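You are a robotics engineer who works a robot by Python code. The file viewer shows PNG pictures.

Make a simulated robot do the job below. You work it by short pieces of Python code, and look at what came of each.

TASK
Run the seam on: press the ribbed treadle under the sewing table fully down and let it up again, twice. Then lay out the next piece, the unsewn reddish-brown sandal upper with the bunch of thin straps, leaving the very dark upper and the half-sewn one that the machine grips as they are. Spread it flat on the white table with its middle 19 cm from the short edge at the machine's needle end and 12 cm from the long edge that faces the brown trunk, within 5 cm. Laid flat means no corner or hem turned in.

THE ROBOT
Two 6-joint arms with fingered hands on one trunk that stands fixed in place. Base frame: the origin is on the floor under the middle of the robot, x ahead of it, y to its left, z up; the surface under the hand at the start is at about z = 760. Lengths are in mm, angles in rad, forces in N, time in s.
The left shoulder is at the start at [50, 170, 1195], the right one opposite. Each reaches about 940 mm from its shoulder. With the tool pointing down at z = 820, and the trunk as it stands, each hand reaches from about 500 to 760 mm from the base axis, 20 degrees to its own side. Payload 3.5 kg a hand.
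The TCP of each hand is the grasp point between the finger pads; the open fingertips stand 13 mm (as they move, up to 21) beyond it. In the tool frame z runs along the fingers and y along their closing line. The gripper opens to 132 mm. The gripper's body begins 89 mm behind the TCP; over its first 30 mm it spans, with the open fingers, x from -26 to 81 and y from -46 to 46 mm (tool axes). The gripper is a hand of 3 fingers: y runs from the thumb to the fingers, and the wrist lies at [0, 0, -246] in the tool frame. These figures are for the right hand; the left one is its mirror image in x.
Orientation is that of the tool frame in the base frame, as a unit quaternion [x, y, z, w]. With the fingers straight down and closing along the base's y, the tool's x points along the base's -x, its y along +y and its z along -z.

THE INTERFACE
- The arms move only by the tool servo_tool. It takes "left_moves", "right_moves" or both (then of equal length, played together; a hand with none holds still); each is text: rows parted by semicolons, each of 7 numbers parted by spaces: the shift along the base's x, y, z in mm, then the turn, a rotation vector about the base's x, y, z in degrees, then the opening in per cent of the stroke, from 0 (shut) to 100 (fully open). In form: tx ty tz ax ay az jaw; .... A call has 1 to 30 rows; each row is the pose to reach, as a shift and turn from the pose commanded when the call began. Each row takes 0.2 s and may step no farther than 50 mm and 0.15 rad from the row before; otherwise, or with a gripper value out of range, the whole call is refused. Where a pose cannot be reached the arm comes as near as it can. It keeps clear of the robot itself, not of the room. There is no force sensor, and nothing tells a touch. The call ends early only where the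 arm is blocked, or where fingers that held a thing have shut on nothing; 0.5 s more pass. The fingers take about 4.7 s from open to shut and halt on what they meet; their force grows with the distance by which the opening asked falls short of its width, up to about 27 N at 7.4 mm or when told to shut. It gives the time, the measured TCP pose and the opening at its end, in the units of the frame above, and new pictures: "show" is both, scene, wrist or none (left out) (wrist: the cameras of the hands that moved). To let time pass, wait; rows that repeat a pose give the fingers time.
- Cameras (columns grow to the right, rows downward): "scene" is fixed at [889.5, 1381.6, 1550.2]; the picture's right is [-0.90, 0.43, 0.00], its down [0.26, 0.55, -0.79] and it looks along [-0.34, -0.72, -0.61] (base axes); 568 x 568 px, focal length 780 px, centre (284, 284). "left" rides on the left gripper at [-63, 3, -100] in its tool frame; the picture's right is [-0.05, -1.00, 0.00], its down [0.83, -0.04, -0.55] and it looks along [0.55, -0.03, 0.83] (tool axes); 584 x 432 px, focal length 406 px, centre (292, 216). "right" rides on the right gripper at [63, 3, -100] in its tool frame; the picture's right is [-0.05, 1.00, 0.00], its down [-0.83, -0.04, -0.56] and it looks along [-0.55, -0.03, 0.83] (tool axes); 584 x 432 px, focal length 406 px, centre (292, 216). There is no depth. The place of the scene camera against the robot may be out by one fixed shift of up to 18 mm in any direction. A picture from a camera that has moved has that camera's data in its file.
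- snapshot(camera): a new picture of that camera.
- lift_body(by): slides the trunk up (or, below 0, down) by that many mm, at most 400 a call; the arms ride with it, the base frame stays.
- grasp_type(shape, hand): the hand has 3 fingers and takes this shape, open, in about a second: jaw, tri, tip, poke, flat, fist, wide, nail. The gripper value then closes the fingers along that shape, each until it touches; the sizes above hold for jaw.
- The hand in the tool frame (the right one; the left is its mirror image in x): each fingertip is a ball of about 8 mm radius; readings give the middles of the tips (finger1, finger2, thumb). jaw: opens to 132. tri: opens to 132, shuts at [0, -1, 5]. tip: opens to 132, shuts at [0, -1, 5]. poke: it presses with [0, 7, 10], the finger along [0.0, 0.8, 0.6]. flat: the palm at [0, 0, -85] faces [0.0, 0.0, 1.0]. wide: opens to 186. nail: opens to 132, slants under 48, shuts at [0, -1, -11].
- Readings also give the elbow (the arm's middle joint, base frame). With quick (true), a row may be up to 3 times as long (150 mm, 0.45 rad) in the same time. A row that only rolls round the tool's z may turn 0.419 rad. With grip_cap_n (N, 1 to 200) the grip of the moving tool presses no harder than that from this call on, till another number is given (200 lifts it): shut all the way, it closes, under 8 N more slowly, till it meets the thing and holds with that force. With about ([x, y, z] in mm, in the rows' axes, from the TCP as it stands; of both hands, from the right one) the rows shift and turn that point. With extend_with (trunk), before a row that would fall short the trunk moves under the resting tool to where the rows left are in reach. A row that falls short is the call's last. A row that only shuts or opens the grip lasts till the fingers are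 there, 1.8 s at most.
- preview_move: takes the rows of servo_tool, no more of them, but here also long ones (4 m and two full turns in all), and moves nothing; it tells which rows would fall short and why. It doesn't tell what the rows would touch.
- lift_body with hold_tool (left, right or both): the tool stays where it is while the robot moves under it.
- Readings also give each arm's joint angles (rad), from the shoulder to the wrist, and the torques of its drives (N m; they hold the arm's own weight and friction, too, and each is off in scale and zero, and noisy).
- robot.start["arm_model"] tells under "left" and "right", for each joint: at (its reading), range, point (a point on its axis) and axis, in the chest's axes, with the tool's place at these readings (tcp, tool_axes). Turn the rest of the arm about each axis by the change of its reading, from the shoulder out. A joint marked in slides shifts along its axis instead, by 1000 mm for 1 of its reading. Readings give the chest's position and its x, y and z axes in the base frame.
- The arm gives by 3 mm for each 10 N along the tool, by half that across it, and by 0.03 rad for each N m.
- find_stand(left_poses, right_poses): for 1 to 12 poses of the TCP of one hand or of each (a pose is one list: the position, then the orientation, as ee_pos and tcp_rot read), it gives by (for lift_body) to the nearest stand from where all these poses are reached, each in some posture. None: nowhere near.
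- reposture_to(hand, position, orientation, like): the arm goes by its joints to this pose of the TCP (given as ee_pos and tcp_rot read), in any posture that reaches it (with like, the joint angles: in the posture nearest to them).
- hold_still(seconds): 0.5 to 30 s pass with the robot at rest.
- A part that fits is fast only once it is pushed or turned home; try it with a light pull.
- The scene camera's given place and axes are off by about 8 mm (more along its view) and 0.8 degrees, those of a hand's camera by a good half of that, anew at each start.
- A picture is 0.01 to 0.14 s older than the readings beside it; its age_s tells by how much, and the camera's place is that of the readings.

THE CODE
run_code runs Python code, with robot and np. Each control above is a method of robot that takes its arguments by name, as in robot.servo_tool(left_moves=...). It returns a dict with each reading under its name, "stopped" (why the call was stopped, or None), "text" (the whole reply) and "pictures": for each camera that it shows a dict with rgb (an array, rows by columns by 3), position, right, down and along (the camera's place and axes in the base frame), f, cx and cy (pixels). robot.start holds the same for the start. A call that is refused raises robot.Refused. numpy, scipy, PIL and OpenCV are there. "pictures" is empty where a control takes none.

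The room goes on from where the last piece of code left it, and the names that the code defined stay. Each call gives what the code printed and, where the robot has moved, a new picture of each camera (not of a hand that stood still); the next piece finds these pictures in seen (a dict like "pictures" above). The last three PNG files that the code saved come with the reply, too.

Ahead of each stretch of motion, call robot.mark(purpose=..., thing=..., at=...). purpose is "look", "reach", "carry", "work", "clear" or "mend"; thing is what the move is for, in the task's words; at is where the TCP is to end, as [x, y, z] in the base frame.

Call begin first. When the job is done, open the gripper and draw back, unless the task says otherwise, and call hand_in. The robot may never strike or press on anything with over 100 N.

Request:
begin()

```text
The code runs in /workdir/runs/start0.
clock: 0.0
left_ee_pos: [370.2, 553.0, 1018.8]
left_tcp_rot: [0.001, 1.0, 0.001, 0.001]
left_width: 131.9
left_shape: jaw
left_fingertips: [[-11.7, 74.1, 4.6], [11.8, 74.7, 5.7], [-0.3, -74.3, 3.8]]
left_joint angles: [0.873, 1.707, 0.0, 0.084, 0.0, -1.705, 0.696]
left_joint torques: [0.97, 8.73, -0.63, 3.76, 0.06, -0.05, 0.01]
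left_elbow: [304.8, 476.8, 1250.3]
right_ee_pos: [680.2, 67.5, 991.9]
right_tcp_rot: [-0.001, 1.0, -0.001, 0.0]
right_width: 131.7
right_shape: jaw
right_fingertips: [[12.0, 73.1, 5.2], [-12.5, 74.4, 4.8], [-0.1, -75.0, 3.9]]
right_joint angles: [-0.36, 1.63, 0.0, 0.255, 0.0, -1.63, -1.213]
right_joint torques: [-0.28, 15.82, 0.11, 1.87, 0.06, -0.13, 0.06]
right_elbow: [586.8, 31.1, 1230.9]
trunk travel left (down, up): [-680.0, 30.0]
chest position: [1.2, 0.6, 1196.2]
chest axes: [[1.0, 0.0004, 0.0], [-0.0004, 1.0, -0.0004], [0.0, 0.0004, 1.0]]
at 0 s; pictures: scene, right, left
```

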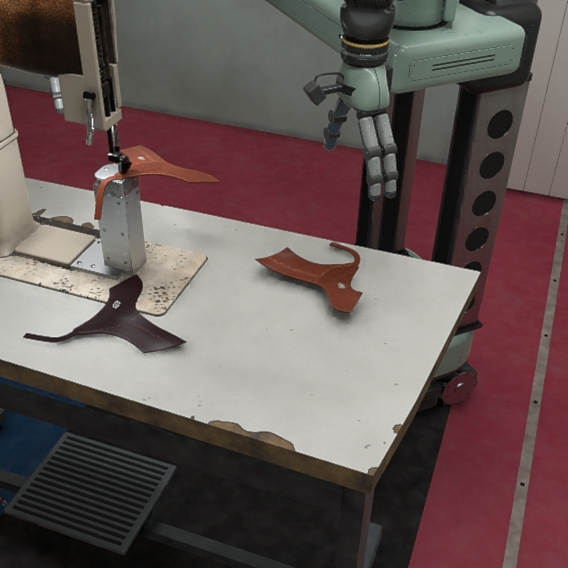

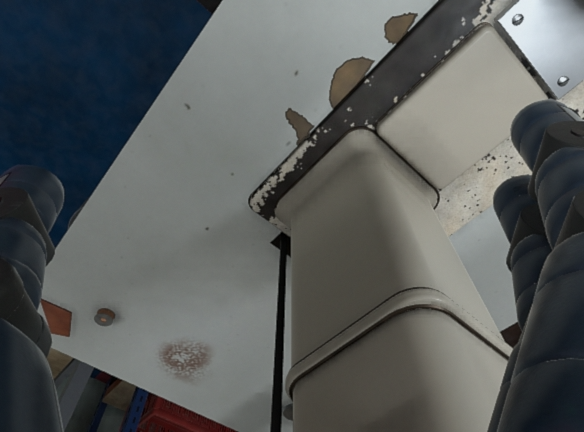

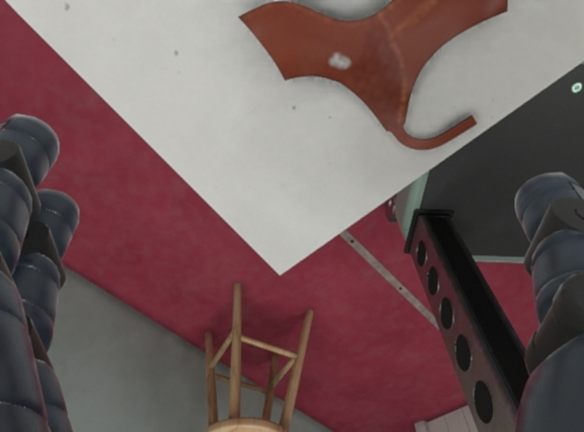

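```python
import pprint
from PIL import Image
S=robot.start
for k,v in S.items():
    if k not in('pictures','text'): print(k); pprint.pprint(v,width=160)
for k,p in S['pictures'].items():
    print(k,{a:b for a,b in p.items() if a!='rgb'})
    im=Image.fromarray(p['rgb']); im.resize((im.width*2,im.height*2),Image.LANCZOS).save(f's_{k}.png')
```

```text
stopped
None
clock
0.0
left_ee_pos
[370.2, 553.0, 1018.8]
left_tcp_rot
[0.001, 1.0, 0.001, 0.001]
left_width
131.9
left_shape
'jaw'
left_fingertips
[[-11.7, 74.1, 4.6], [11.8, 74.7, 5.7], [-0.3, -74.3, 3.8]]
left_joint angles
[0.873, 1.707, 0.0, 0.084, 0.0, -1.705, 0.696]
left_joint torques
[0.97, 8.73, -0.63, 3.76, 0.06, -0.05, 0.01]
left_elbow
[304.8, 476.8, 1250.3]
right_ee_pos
[680.2, 67.5, 991.9]
right_tcp_rot
[-0.001, 1.0, -0.001, 0.0]
right_width
131.7
right_shape
'jaw'
right_fingertips
[[12.0, 73.1, 5.2], [-12.5, 74.4, 4.8], [-0.1, -75.0, 3.9]]
right_joint angles
[-0.36, 1.63, 0.0, 0.255, 0.0, -1.63, -1.213]
right_joint torques
[-0.28, 15.82, 0.11, 1.87, 0.06, -0.13, 0.06]
right_elbow
[586.8, 31.1, 1230.9]
trunk travel left (down, up)
[-680.0, 30.0]
chest position
[1.2, 0.6, 1196.2]
chest axes
[[1.0, 0.0004, 0.0], [-0.0004, 1.0, -0.0004], [0.0, 0.0004, 1.0]]
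arm_model
{'left': {'at': [0.87266, 1.70676, 0.00017, 0.08325, -0.00087, -1.70501, 0.69621],
          'axis': [[0.0, -0.0004, 1.0],
                   [0.7661, -0.6428, -0.0002],
                   [0.0, 0.0, 0.0],
                   [0.6368, 0.759, 0.1358],
                   [-0.6368, -0.759, -0.1358],
                   [0.7661, -0.6427, -0.0011],
                   [-0.0005, -0.0022, 1.0]],
          'point': [[50.0, 169.6, -131.4],
                    [50.0, 169.6, -1.4],
                    [241.0, 397.3, 39.3],
                    [306.8, 475.6, 53.3],
                    [306.8, 475.6, 53.3],
                    [370.4, 551.5, 66.9],
                    [370.5, 551.7, 1.9]],
          'range': [[-1.8675, 1.8675], [0.66323, 2.40855], [0.0, 0.0], [0.0, 0.27925], [-2.86234, 2.86234], [-2.00713, 2.00713], [-3.00197, 3.00197]],
          'slides': [False, False, False, True, False, False, False],
          'tcp': [370.6, 552.1, -179.5],
          'tool_axes': [[-1.0, 0.0018, -0.0005], [0.0018, 1.0, 0.0022], [0.0005, 0.0022, -1.0]]},
 'right': {'at': [-0.35884, 1.63084, 0.0, 0.25517, 0.0, -1.63084, -1.21248],
           'axis': [[0.0, 0.0004, -1.0],
                    [0.3512, -0.9363, -0.0003],
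                    [0.0, 0.0, 0.0],
                    [0.9346, 0.3505, 0.0602],
                    [0.9346, 0.3505, 0.0602],
                    [0.3512, -0.9363, -0.0003],
                    [0.0001, 0.0003, -1.0]],
           'point': [[50.0, -170.4, -131.6],
                     [50.0, -170.4, -1.6],
                     [330.3, -65.3, 16.5],
                     [587.5, 31.2, 33.1],
                     [587.5, 31.2, 33.1],
                     [680.9, 66.2, 39.1],
                     [680.9, 66.2, -25.9]],
           'range': [[-1.8675, 1.8675], [0.66323, 2.40855], [0.0, 0.0], [0.0, 0.27925], [-2.86234, 2.86234], [-2.00713, 2.00713], [-3.00197, 3.00197]],
           'slides': [False, False, False, True, False, False, False],
           'tcp': [680.9, 66.3, -207.2],
           'tool_axes': [[-1.0, -0.0004, -0.0001], [-0.0004, 1.0, 0.0003], [0.0001, 0.0003, -1.0]]}}
scene {'position': array([ 889.5, 1381.6, 1550.2]), 'right': array([-0.904 ,  0.4275,  0.    ]), 'down': array([ 0.2604,  0.5506, -0.7931]), 'along': array([-0.3391, -0.717 , -0.609 ]), 'f': 780.3, 'cx': 284.0, 'cy': 284.0, 'age_s': 0.097}
right {'position': array([ 618.7,   71.4, 1091. ]), 'right': array([ 5.090e-02,  9.987e-01, -5.000e-04]), 'down': array([ 0.8306, -0.0421,  0.5553]), 'along': array([ 0.5546, -0.0287, -0.8316]), 'f': 406.0, 'cx': 292.0, 'cy': 216.0, 'age_s': 0.034}
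left {'position': array([ 433.6,  555.9, 1119.2]), 'right': array([ 0.0494, -0.9988, -0.0023]), 'down': array([-0.8309, -0.0424,  0.5548]), 'along': array([-0.5541, -0.0254, -0.832 ]), 'f': 406.0, 'cx': 292.0, 'cy': 216.0, 'age_s': 0.04}
at 0 s; pictures: s_scene.png, s_right.png, s_left.png
```

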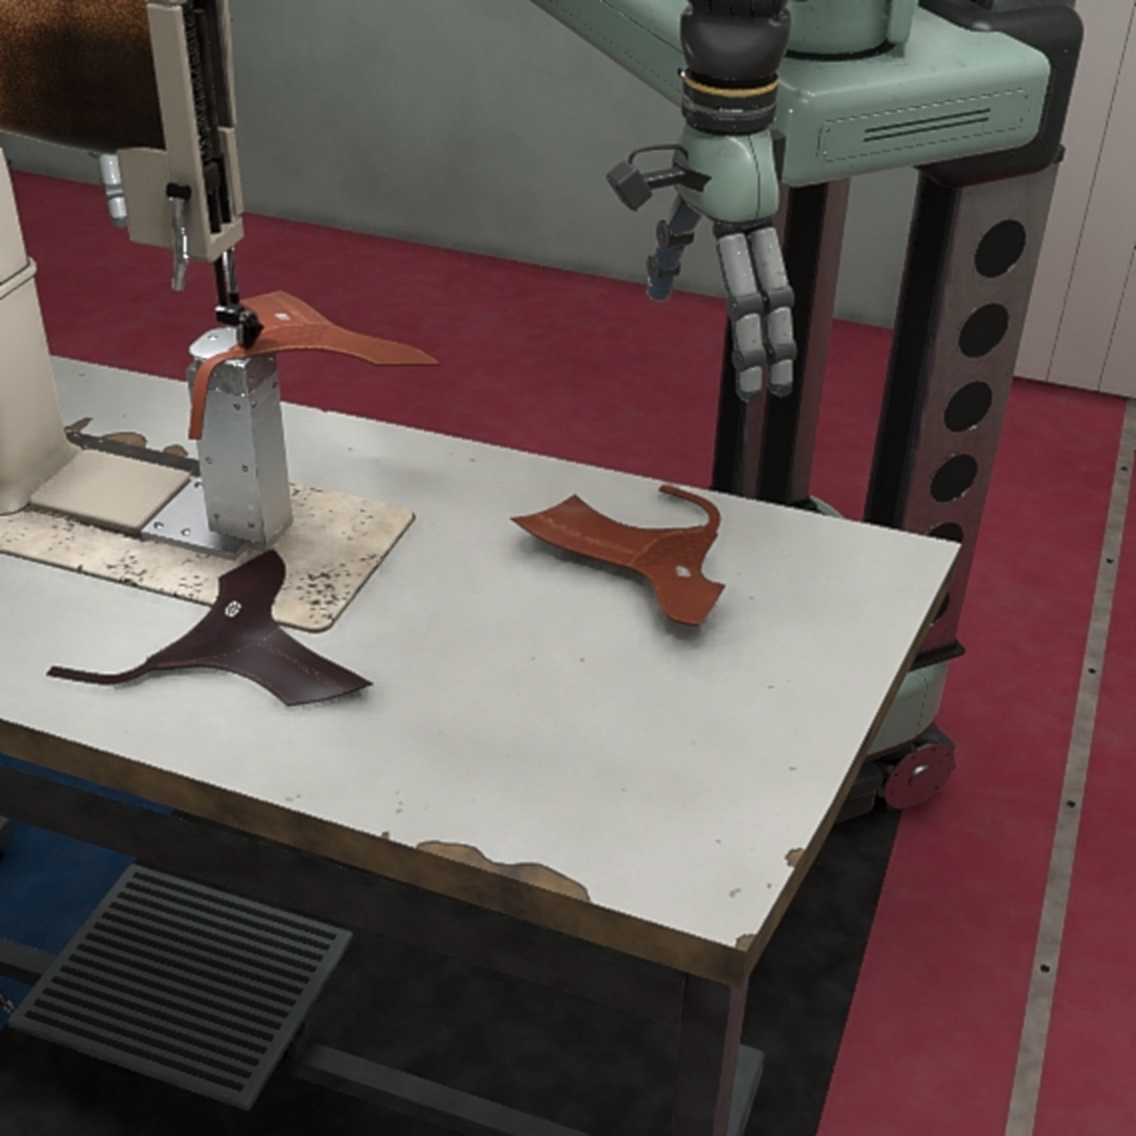

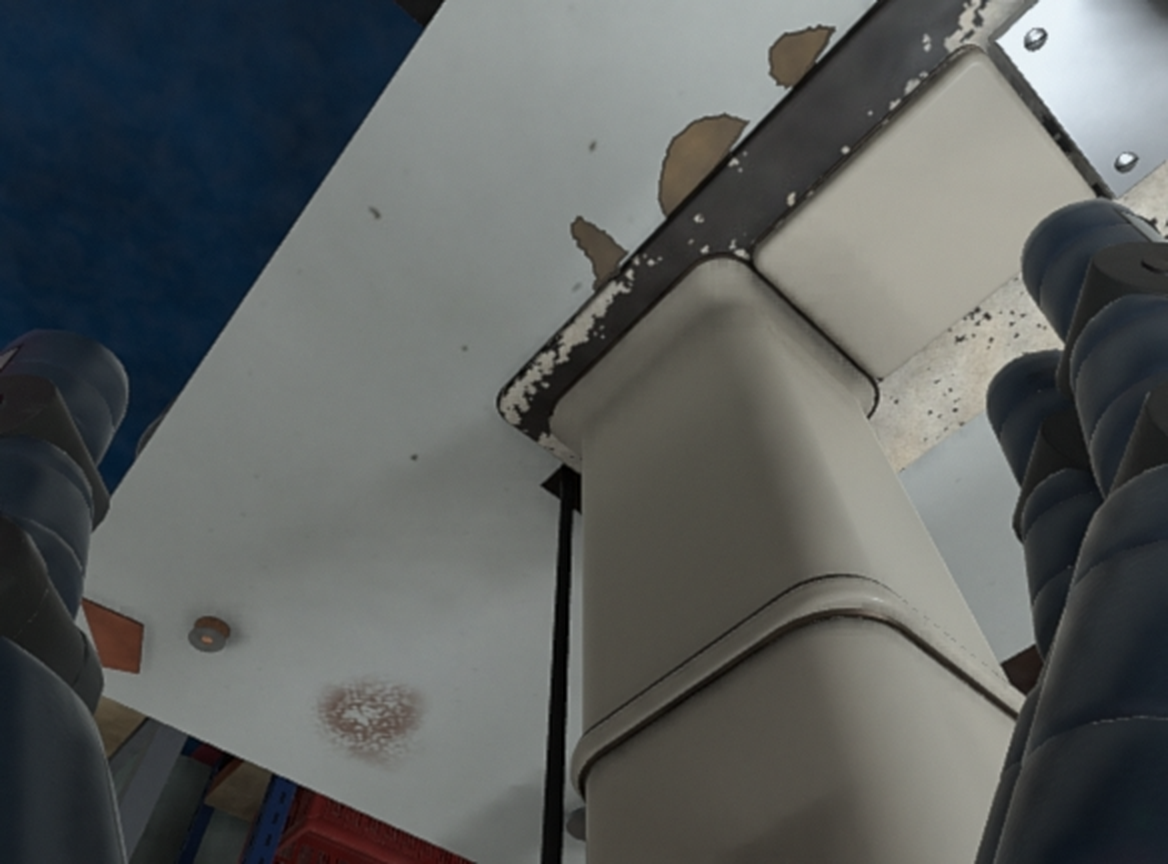

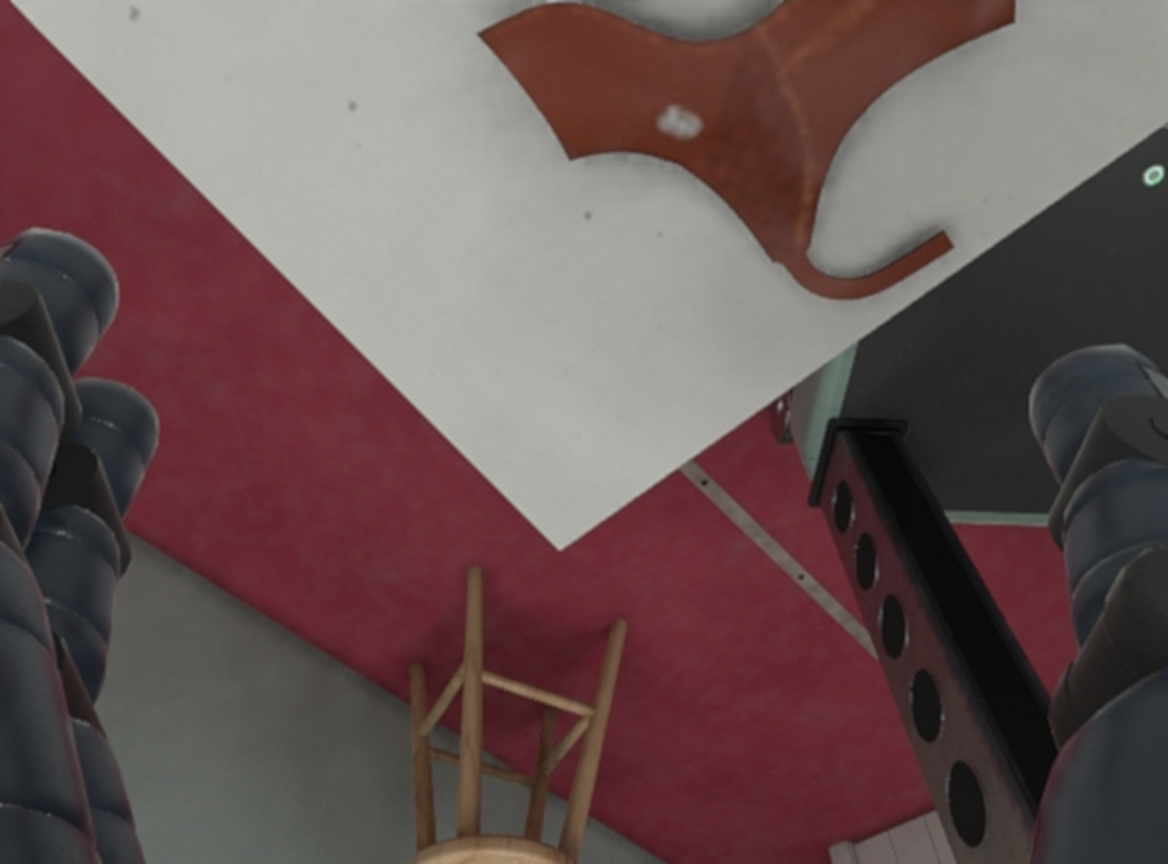

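```python
np.set_printoptions(precision=1,suppress=True)
P0=S['pictures']
def ray(p,u,v):
    d=np.array(p['along'])+np.array(p['right'])*(u-p['cx'])/p['f']+np.array(p['down'])*(v-p['cy'])/p['f']
    return np.array(p['position'],float),d/np.linalg.norm(d)
def hit(p,u,v,z):
    o,d=ray(p,u,v); return o+d*(z-o[2])/d[2]
def proj(p,X):
    r=np.array(X,float)-np.array(p['position']); w=r@np.array(p['along'])
    return np.array([p['cx']+p['f']*(r@np.array(p['right']))/w,p['cy']+p['f']*(r@np.array(p['down']))/w])
def tri(*obs):
    A=np.zeros((3,3));b=np.zeros(3);R=[]
    for p,u,v in obs:
        o,d=ray(p,u,v);M=np.eye(3)-np.outer(d,d);A+=M;b+=M@o;R.append((o,M))
    X=np.linalg.solve(A,b);return X,[round(float(np.linalg.norm(M@(X-o))),1) for o,M in R]
sc,L,Rr=P0['scene'],P0['left'],P0['right']
print('corner',tri((sc,481,272),(L,280,275)))
print('strap end',tri((sc,331,244),(L,474,120)))
print('logo',tri((sc,341.5,286),(L,340,61)))
print('c1',tri((sc,362.5,292.5),(L,285,80)))
print('c2',tri((sc,350,312.5),(L,239,17)))
for n,(u,v) in dict(A=(481,272),B=(373,476),frontL=(0,360),backL=(26,178),plate1=(208,256),plate2=(163,315)).items():
    print(n,hit(sc,u,v,760))
for n,(u,v) in dict(A=(280,275),s=(5,0),l=(584,62)).items(): print('L',n,hit(L,u,v,760))
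for n,(u,v) in dict(e1=(222,0),e2=(55,247),e3=(55,349),e4=(237,431),scrap=(60,318)).items(): print('R',n,hit(Rr,u,v,760))
for z in (50,100,150,200,250,300):
    print(z,[hit(sc,u,v,z) for u,v in [(67,432),(176,466),(124,553),(5,512)]])
im=Image.fromarray(sc['rgb']).crop((0,360,284,568)); a=(np.clip((np.array(im)/255.)**0.55,0,1)*255).astype('uint8')
Image.fromarray(a).resize((284*4,208*4),Image.LANCZOS).save('a.png')
im=Image.fromarray(sc['rgb']).crop((240,220,400,340)).resize((1120,840),Image.LANCZOS).save('b.png')
im=Image.fromarray(sc['rgb']).crop((0,0,240,260)).resize((960,1040),Image.LANCZOS).save('c.png')
```

```text
corner (array([117.9, 554.6, 756.2]), [8.3, 8.3])
strap end (array([314.3, 379.1, 756.7]), [7.3, 7.3])
logo (array([364.1, 510.2, 770.1]), [8.3, 8.3])
c1 (array([351.1, 554.9, 785.2]), [8.6, 8.6])
c2 (array([394.5, 590.8, 785. ]), [7.9, 7.9])
A [133.  563.9 760. ]
B [517.9 858.1 760. ]
frontL [907.1 438.6 760. ]
backL [770.4 -89.4 760. ]
plate1 [535.1 322.1 760. ]
plate2 [656.9 442.2 760. ]
L A [110.3 554.9 760. ]
L s [386.7 780.3 760. ]
L l [363.6 305.6 760. ]
R e1 [649.2  19.  760. ]
R e2 [ 865.5 -186.6  760. ]
R e3 [1024.9 -247.4  760. ]
R e4 [1226.9  -43.3  760. ]
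R scrap [ 970.  -220.4  760. ]
50 [array([813.8, -63.3,  50. ]), array([600. , 157.7,  50. ]), array([780.8, 336.3,  50. ]), array([997. , 116.5,  50. ])]
100 [array([816.3, -15.2, 100. ]), array([609.6, 198.5, 100. ]), array([784.4, 371.1, 100. ]), array([993.4, 158.7, 100. ])]
150 [array([818.9,  33. , 150. ]), array([619.3, 239.3, 150. ]), array([788., 406., 150.]), array([989.8, 200.9, 150. ])]
200 [array([821.4,  81.1, 200. ]), array([628.9, 280.1, 200. ]), array([791.6, 440.8, 200. ]), array([986.2, 243. , 200. ])]
250 [array([823.9, 129.3, 250. ]), array([638.6, 320.9, 250. ]), array([795.2, 475.7, 250. ]), array([982.6, 285.2, 250. ])]
300 [array([826.4, 177.5, 300. ]), array([648.2, 361.7, 300. ]), array([798.9, 510.5, 300. ]), array([979. , 327.3, 300. ])]
at 0 s; pictures: a.png, b.png, c.png
```

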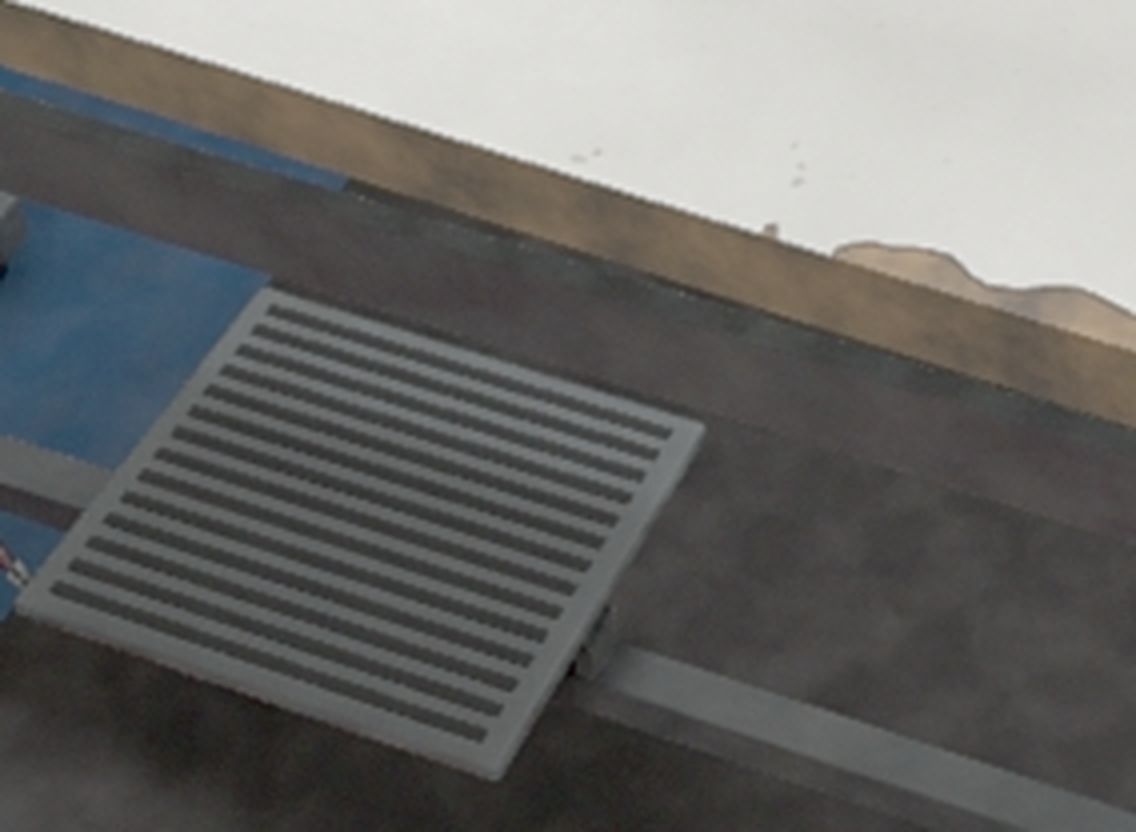

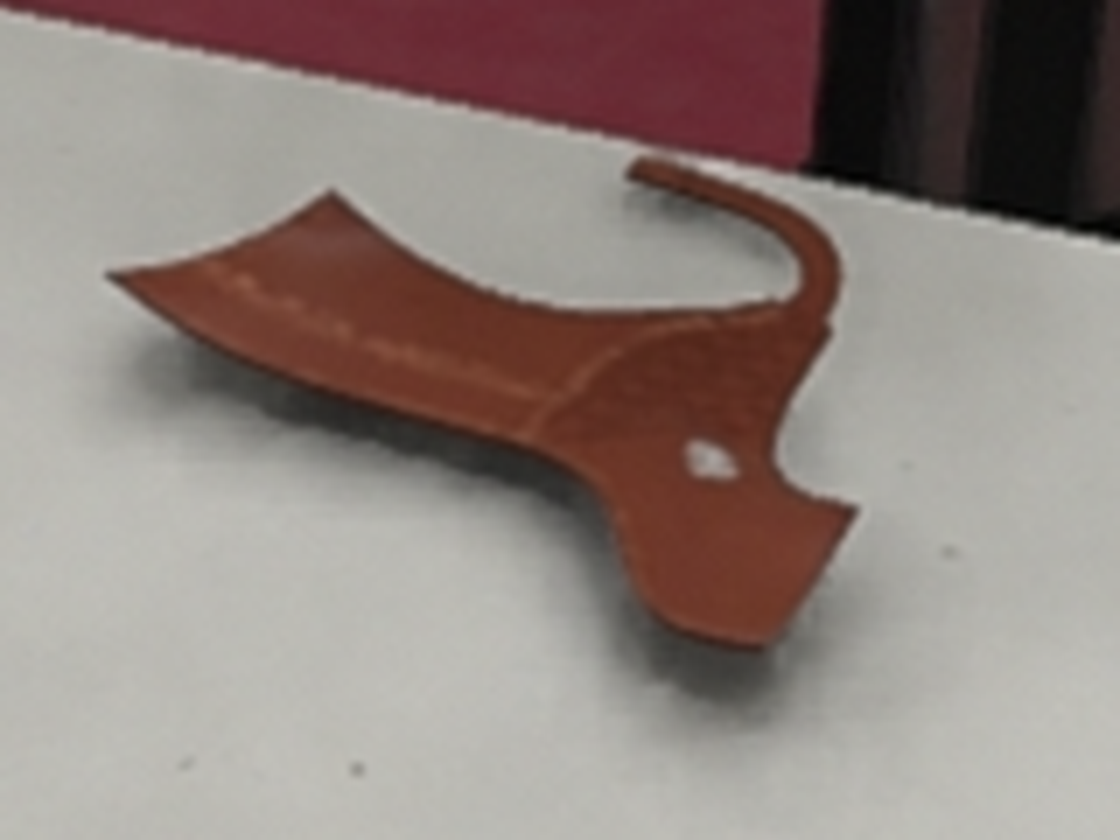

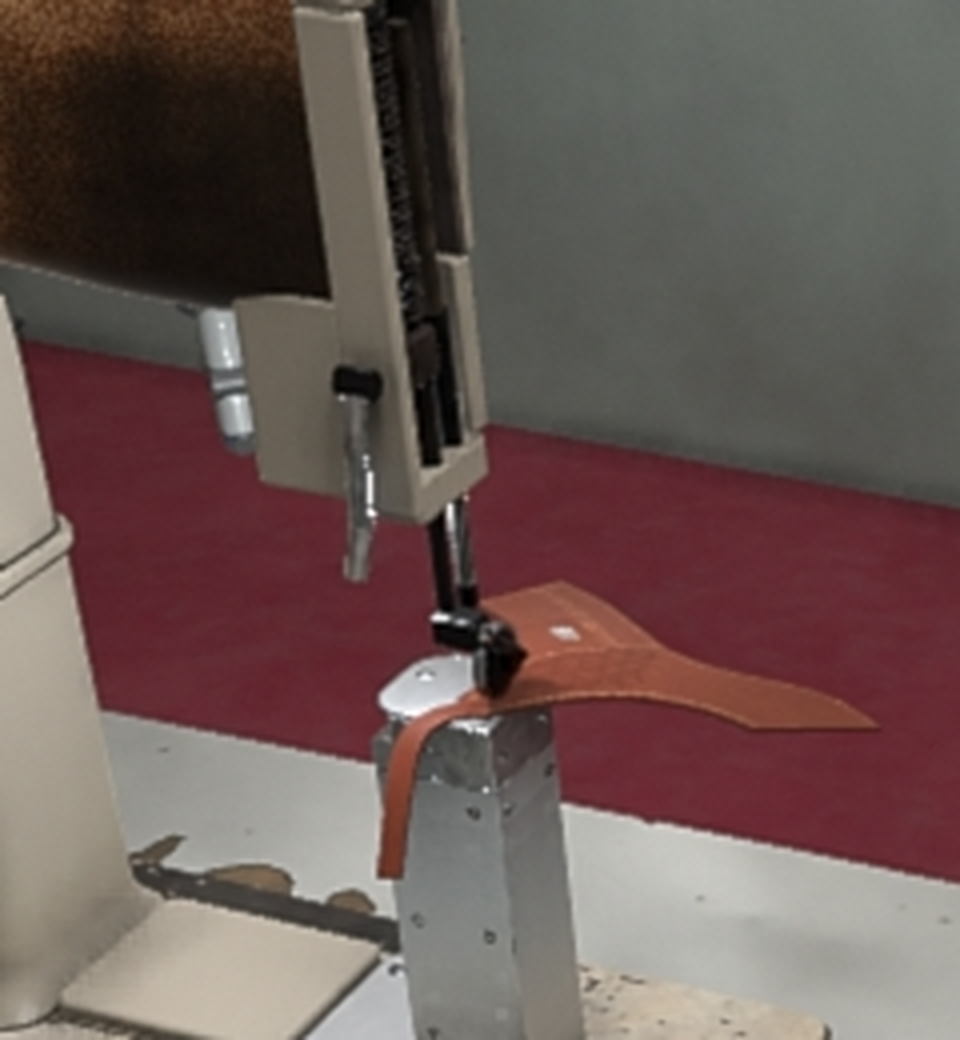

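```python
from scipy.spatial.transform import Rotation as Rot
from scipy.optimize import least_squares
from PIL import ImageDraw
def tips(r,h):
    R=Rot.from_quat(r[h+'_tcp_rot']).as_matrix();return [np.array(r[h+'_ee_pos'])+R@np.array(t) for t in r[h+'_fingertips']]
def crop(p,box,k,name,pts=(),gamma=1.0):
    a=(np.clip((p['rgb']/255.)**gamma,0,1)*255).astype('uint8')
    im=Image.fromarray(a).crop(box).resize((int((box[2]-box[0])*k),int((box[3]-box[1])*k)),Image.LANCZOS)
    d=ImageDraw.Draw(im)
    for X in pts:
        q=proj(p,X); x=(q[0]-box[0])*k;y=(q[1]-box[1])*k; d.ellipse([x-3,y-3,x+3,y+3],outline=(0,255,0))
    im.save(name)
for t in tips(S,'left')+tips(S,'right'): print(t,proj(sc,t))
crop(sc,(300,100,420,220),8,'a.png',tips(S,'left'),0.7)
crop(sc,(0,400,200,568),6,'b.png',(),0.5)
crop(sc,(180,400,480,568),4,'c.png',(),0.5)
cs=[(67.2,431.5),(176.6,466.2),(124,554),(4.5,511)]
for zc in (80,120,160):
    def f(x):
        c=np.array([x[0],x[1],zc]);a=np.array([np.cos(x[2]),np.sin(x[2]),0]);b=np.array([-np.sin(x[2])*np.cos(x[3]),np.cos(x[2])*np.cos(x[3]),np.sin(x[3])])
        X=[c+a*x[4]/2-b*x[5]/2,c-a*x[4]/2-b*x[5]/2,c-a*x[4]/2+b*x[5]/2,c+a*x[4]/2+b*x[5]/2]
        return np.concatenate([proj(sc,Xi)-np.array(q) for Xi,q in zip(X,cs)])
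    s=least_squares(f,[800,180,-0.78,0,300,250]);print(zc,s.x[:2],np.degrees(s.x[2:4]),s.x[4:],s.fun)
```

```text
[ 382.1  627.1 1014.4] [386.2 192. ]
[ 358.6  627.7 1013.2] [401.5 189.1]
[ 370.4  478.7 1014.9] [340.6 143. ]
[668.1 140.6 986.6] [ 86.9 108.7]
[692.6 141.9 987. ] [ 72.5 111.5]
[680.5  -7.5 988.2] [59.8 77.2]
80 [799.7 161.7] [-46.2  -0.7] [304.8 249.2] [-0.3 -0.   0.4  0.1 -0.3 -0.1  0.2  0.1]
120 [802.1 194.9] [-46.2  -0.7] [296.5 242.4] [-0.3 -0.   0.4  0.1 -0.3 -0.1  0.2  0.1]
160 [804.6 228. ] [-46.2  -0.7] [288.2 235.6] [-0.3 -0.   0.4  0.1 -0.3 -0.1  0.2  0.1]
at 0 s; pictures: a.png, b.png, c.png
```

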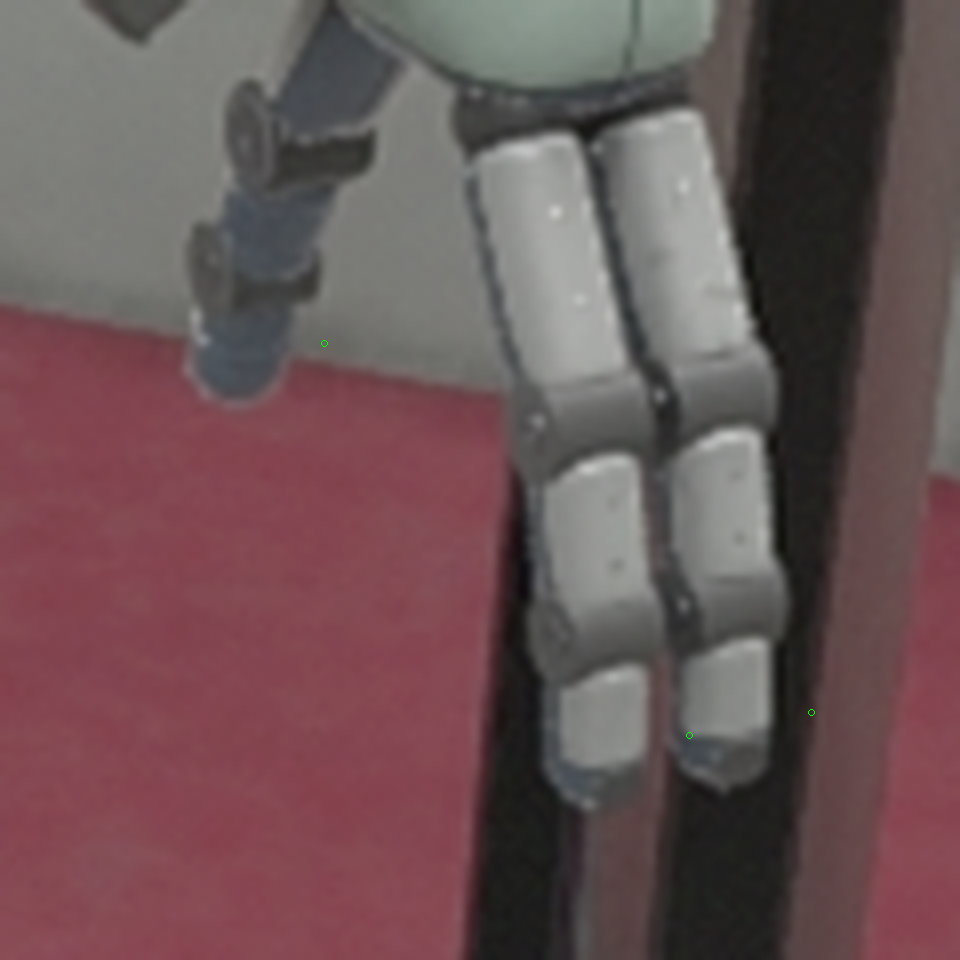

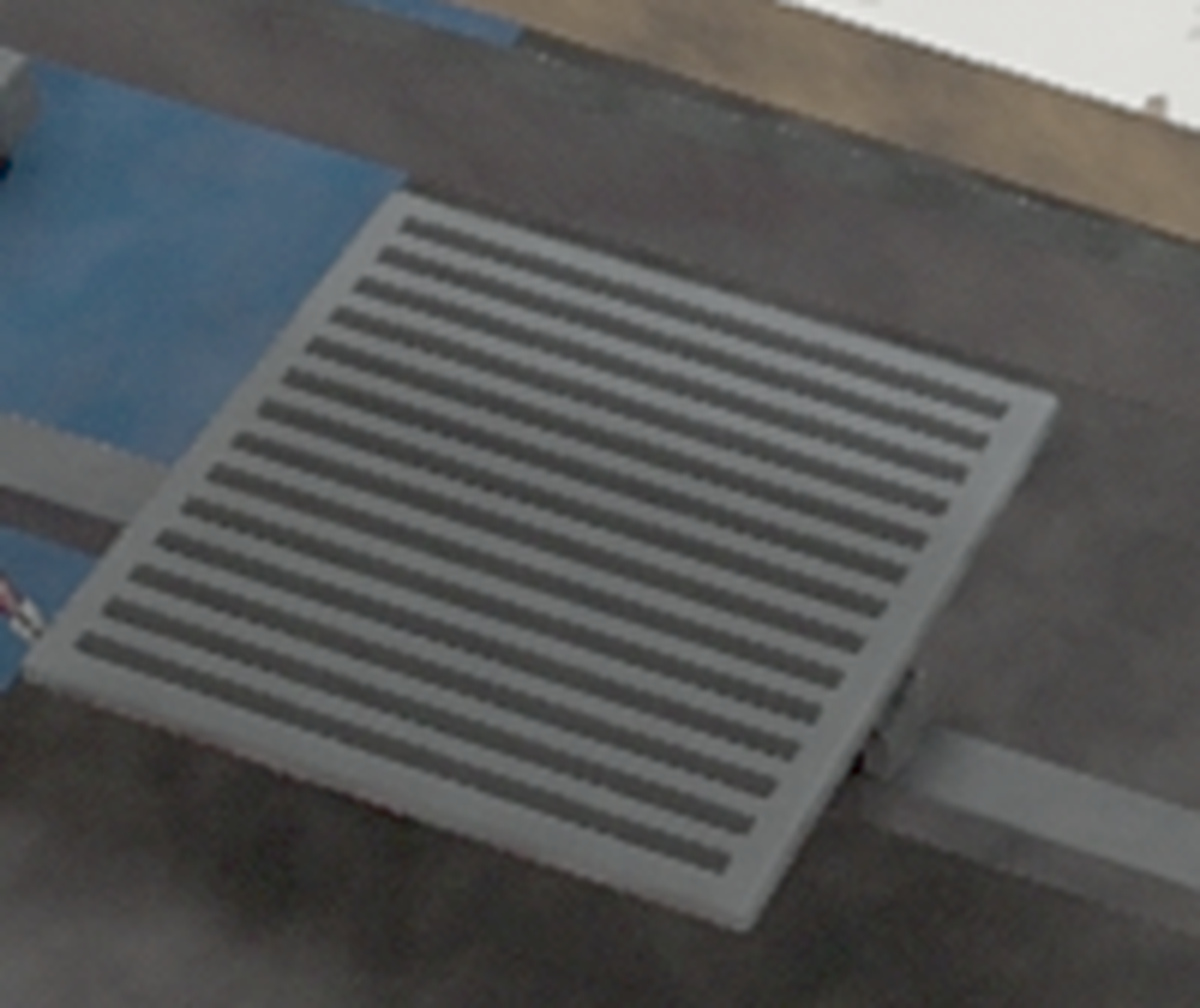

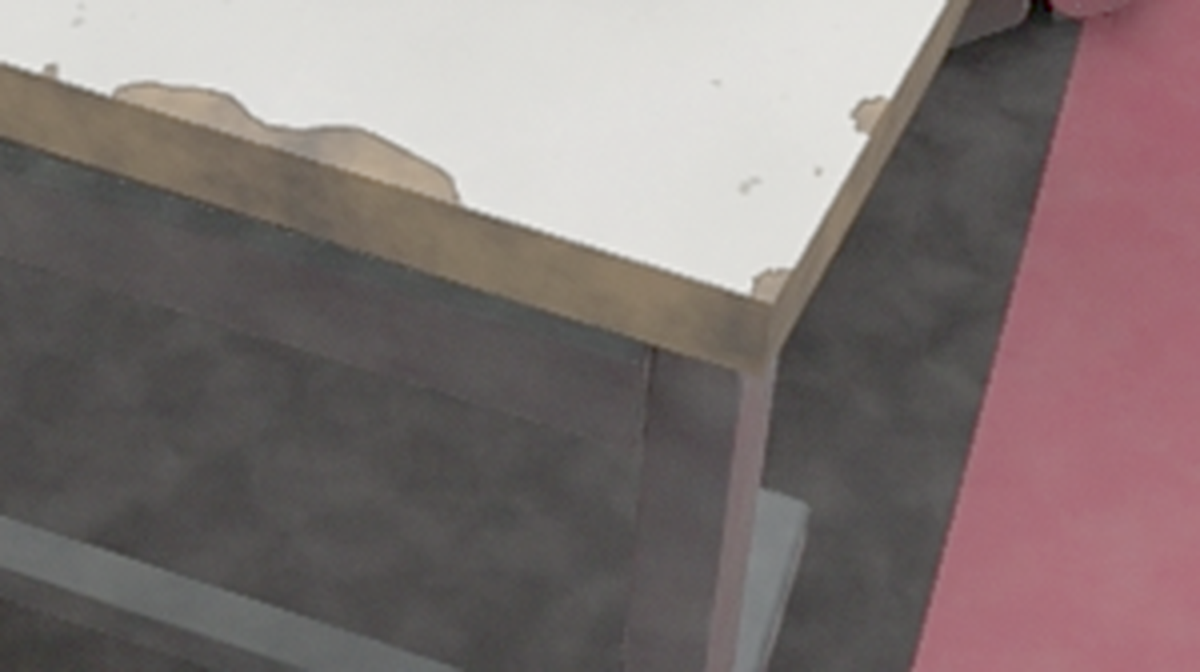

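```python
A0=np.array([110.,555.]);eu=np.array([0.713,-0.701]);ew=np.array([0.701,0.713])
def uw(X): d=np.array(X)[:2]-A0; return np.array([d@eu,d@ew])
cmd={h:[np.array(S[h+'_ee_pos'],float),Rot.from_quat(S[h+'_tcp_rot'])] for h in('left','right')}
R0=Rot.from_quat([0,1,0,0])
def Rz(d): return Rot.from_euler('z',d,degrees=True)
def Ry(d): return Rot.from_euler('y',d,degrees=True)
def Rx(d): return Rot.from_euler('x',d,degrees=True)
def ease(n):
    t=np.arange(1,n+1)/n; return 0.5*t+0.5*(0.5-0.5*np.cos(np.pi*t))
def rows(h,poses):
    p0,r0=cmd[h]
    return '; '.join(' '.join('%.2f'%x for x in [*(p-p0),*np.degrees((r*r0.inv()).as_rotvec()),j]) for p,r,j in poses)
def line(h,p1,r1,j,n=None,step=45,frm=None):
    p0,r0=frm if frm else cmd[h]; p1=np.array(p1,float); r1=r0 if r1 is None else r1
    rv=(r1*r0.inv()).as_rotvec()
    if n is None: n=int(max(1,np.ceil(1.3*max(np.linalg.norm(p1-p0)/step,np.linalg.norm(rv)/0.14))))
    return [(p0+(p1-p0)*s,Rot.from_rotvec(rv*s)*r0,j) for s in ease(n)]
def report(r,hs=('left','right')):
    print('t',r['clock'],'stopped',r['stopped'],'chest',r.get('chest position'))
    for h in hs:
        print(h,r[h+'_ee_pos'],'err',np.array(r[h+'_ee_pos'])-cmd[h][0],'rot err',np.degrees((Rot.from_quat(r[h+'_tcp_rot'])*cmd[h][1].inv()).as_rotvec()),'w',r[h+'_width'],'\n   q',r[h+'_joint angles'],'tau',r[h+'_joint torques'],'\n   tips',r[h+'_fingertips'])
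def go(left=None,right=None,**kw):
    global last
    a={}
    if left: a['left_moves']=rows('left',left)
    if right: a['right_moves']=rows('right',right)
    r=robot.servo_tool(**a,**kw); last=r
    for h,ps in(('left',left),('right',right)):
        if ps: cmd[h]=[ps[-1][0].copy(),ps[-1][1]]
    report(r,[h for h,ps in(('left',left),('right',right)) if ps])
    if r['stopped']: print(r['text'])
    return r
def prev(left=None,right=None):
    a={}
    if left: a['left_moves']=rows('left',left)
    if right: a['right_moves']=rows('right',right)
    print(robot.preview_move(**a)['text'])
def arc(h,p1,r1,j,n):
    p0,r0=cmd[h];sh=np.array([50,170 if h=='left' else -170.]);p1=np.array(p1,float)
    a0=np.arctan2(*(p0[:2]-sh)[::-1]);a1=np.arctan2(*(p1[:2]-sh)[::-1]);l0=np.linalg.norm(p0[:2]-sh);l1=np.linalg.norm(p1[:2]-sh)
    rv=(r1*r0.inv()).as_rotvec();out=[]
    for s in ease(n):
        a=a0+(a1-a0)*s;l=l0+(l1-l0)*s
        out.append((np.array([sh[0]+l*np.cos(a),sh[1]+l*np.sin(a),p0[2]+(p1[2]-p0[2])*s]),Rot.from_rotvec(rv*s)*r0,j))
    return out
for q in [(220,181),(140,146),(124,170)]:
    X=hit(sc,q[0]+11,q[1]-4,935);print(X,uw(X))
a=np.radians(103)
Lp=arc('left',[50+440*np.cos(a),170+440*np.sin(a),1010],Rz(15)*R0,100,14)
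Rp=line('right',[452,-20,985],Rz(22)*R0,0,14)
print(Lp[-1][0],uw(Lp[-1][0]),uw(Rp[-1][0]))
prev(Lp,Rp)
```

```text
[504.1 371.3 935. ] [409.8 145.2]
[581.8 203.2 935. ] [583.   79.9]
[630.5 272.3 935. ] [569.4 163.3]
[ -49.   598.7 1010. ] [-144.   -80.3] [ 646.9 -170.2]
every row is in reach
left fingertips at the last pose, as now bent (base frame): [[-56.0, 673.0, 1003.0], [-79.0, 666.0, 1003.0], [-29.0, 526.0, 1004.0]]
right fingertips at the last pose, as now bent (base frame): [[414.0, 43.0, 978.0], [436.0, 52.0, 978.0], [481.0, -90.0, 979.0]]
at 0 s; pictures: scene
```

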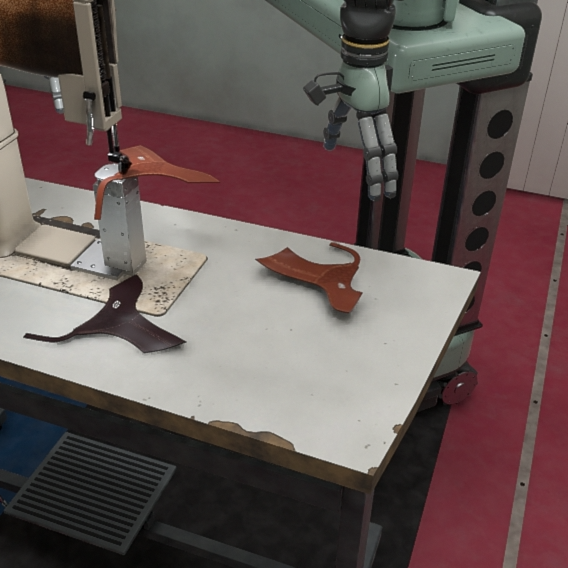

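```python
robot.mark(purpose='reach',thing='ribbed treadle under the sewing table',at=[452,-20,985])
r=go(Lp,Rp,show='both'); P1=r['pictures']; r1=r
```

```text
t 4.5 stopped None chest [0.9, 0.6, 1196.2]
left [-48.1, 595.8, 1007.2] err [ 0.9 -2.9 -2.8] rot err [ 0.  -0.1 -0.2] w 131.9 
   q [1.798, 1.703, 0.0, 0.019, 0.002, -1.702, 0.035] tau [0.99, 7.54, -0.71, 3.33, 0.09, -0.08, 0.0] 
   tips [[-11.7, 74.1, 4.6], [11.8, 74.7, 5.7], [-0.3, -74.3, 3.8]]
right [454.4, -19.6, 982.5] err [ 2.4  0.4 -2.5] rot err [ 0.2 -0.1  0. ] w 22.6 
   q [-0.353, 1.648, 0.0, 0.01, 0.003, -1.644, -1.602] tau [-0.03, 9.09, 0.16, 2.5, 0.05, -0.07, -0.01] 
   tips [[11.8, 15.7, 4.9], [-12.0, 16.1, 5.0], [0.1, -22.2, 4.0]]
at 5 s; pictures: scene, right, left
```

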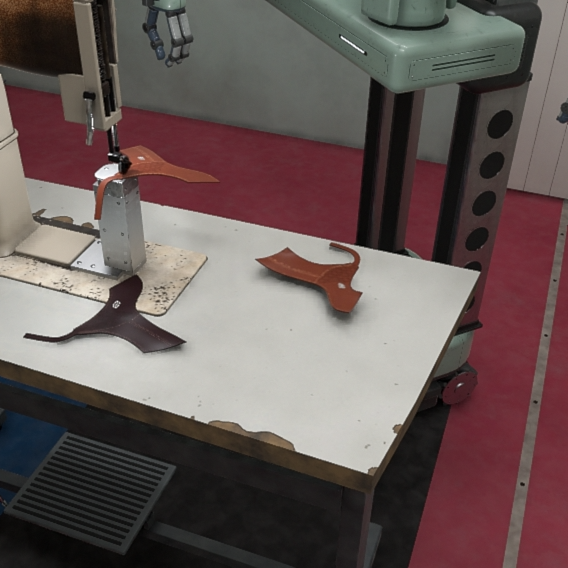

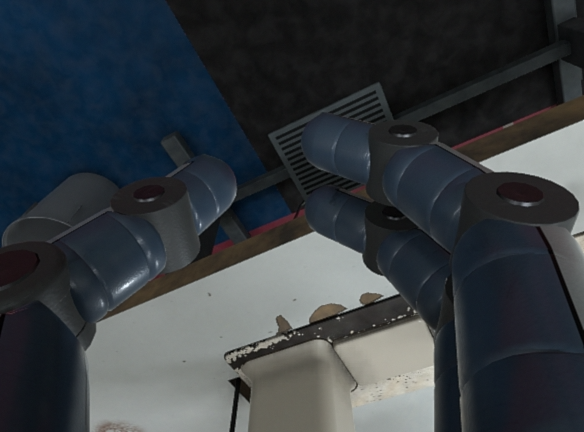

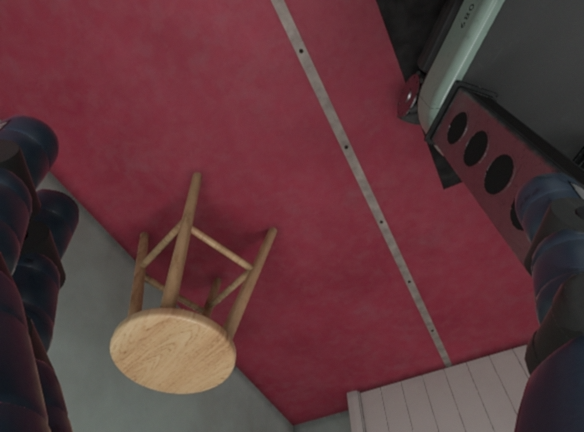

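```python
R1=P1['right']; R1b=seen['right']
crop(R1,(0,0,584,432),2,'a.png',(),0.55)
crop(R1,(240,60,420,220),6,'b.png',(),0.55)
crop(seen['scene'],(120,0,220,90),8,'c.png',tips(r1,'right'),0.7)
for q in [(197,173),(274,229),(144,234),(217,279)]: print('stool',hit(P1['left'],*q,0))
print({a:b for a,b in R1.items() if a!='rgb'})
```

```text
stool [-627.8  715.1    0. ]
stool [-756.8  430.9    0. ]
stool [-911.9  842.7    0. ]
stool [-1035.9   565.3     0. ]
{'position': array([ 392.9,  -41.4, 1084.4]), 'right': array([-0.3,  0.9,  0. ]), 'down': array([0.8, 0.3, 0.6]), 'along': array([ 0.5,  0.2, -0.8]), 'f': 406.0, 'cx': 292.0, 'cy': 216.0, 'age_s': 0.029}
at 5 s; pictures: a.png, b.png, c.png
```

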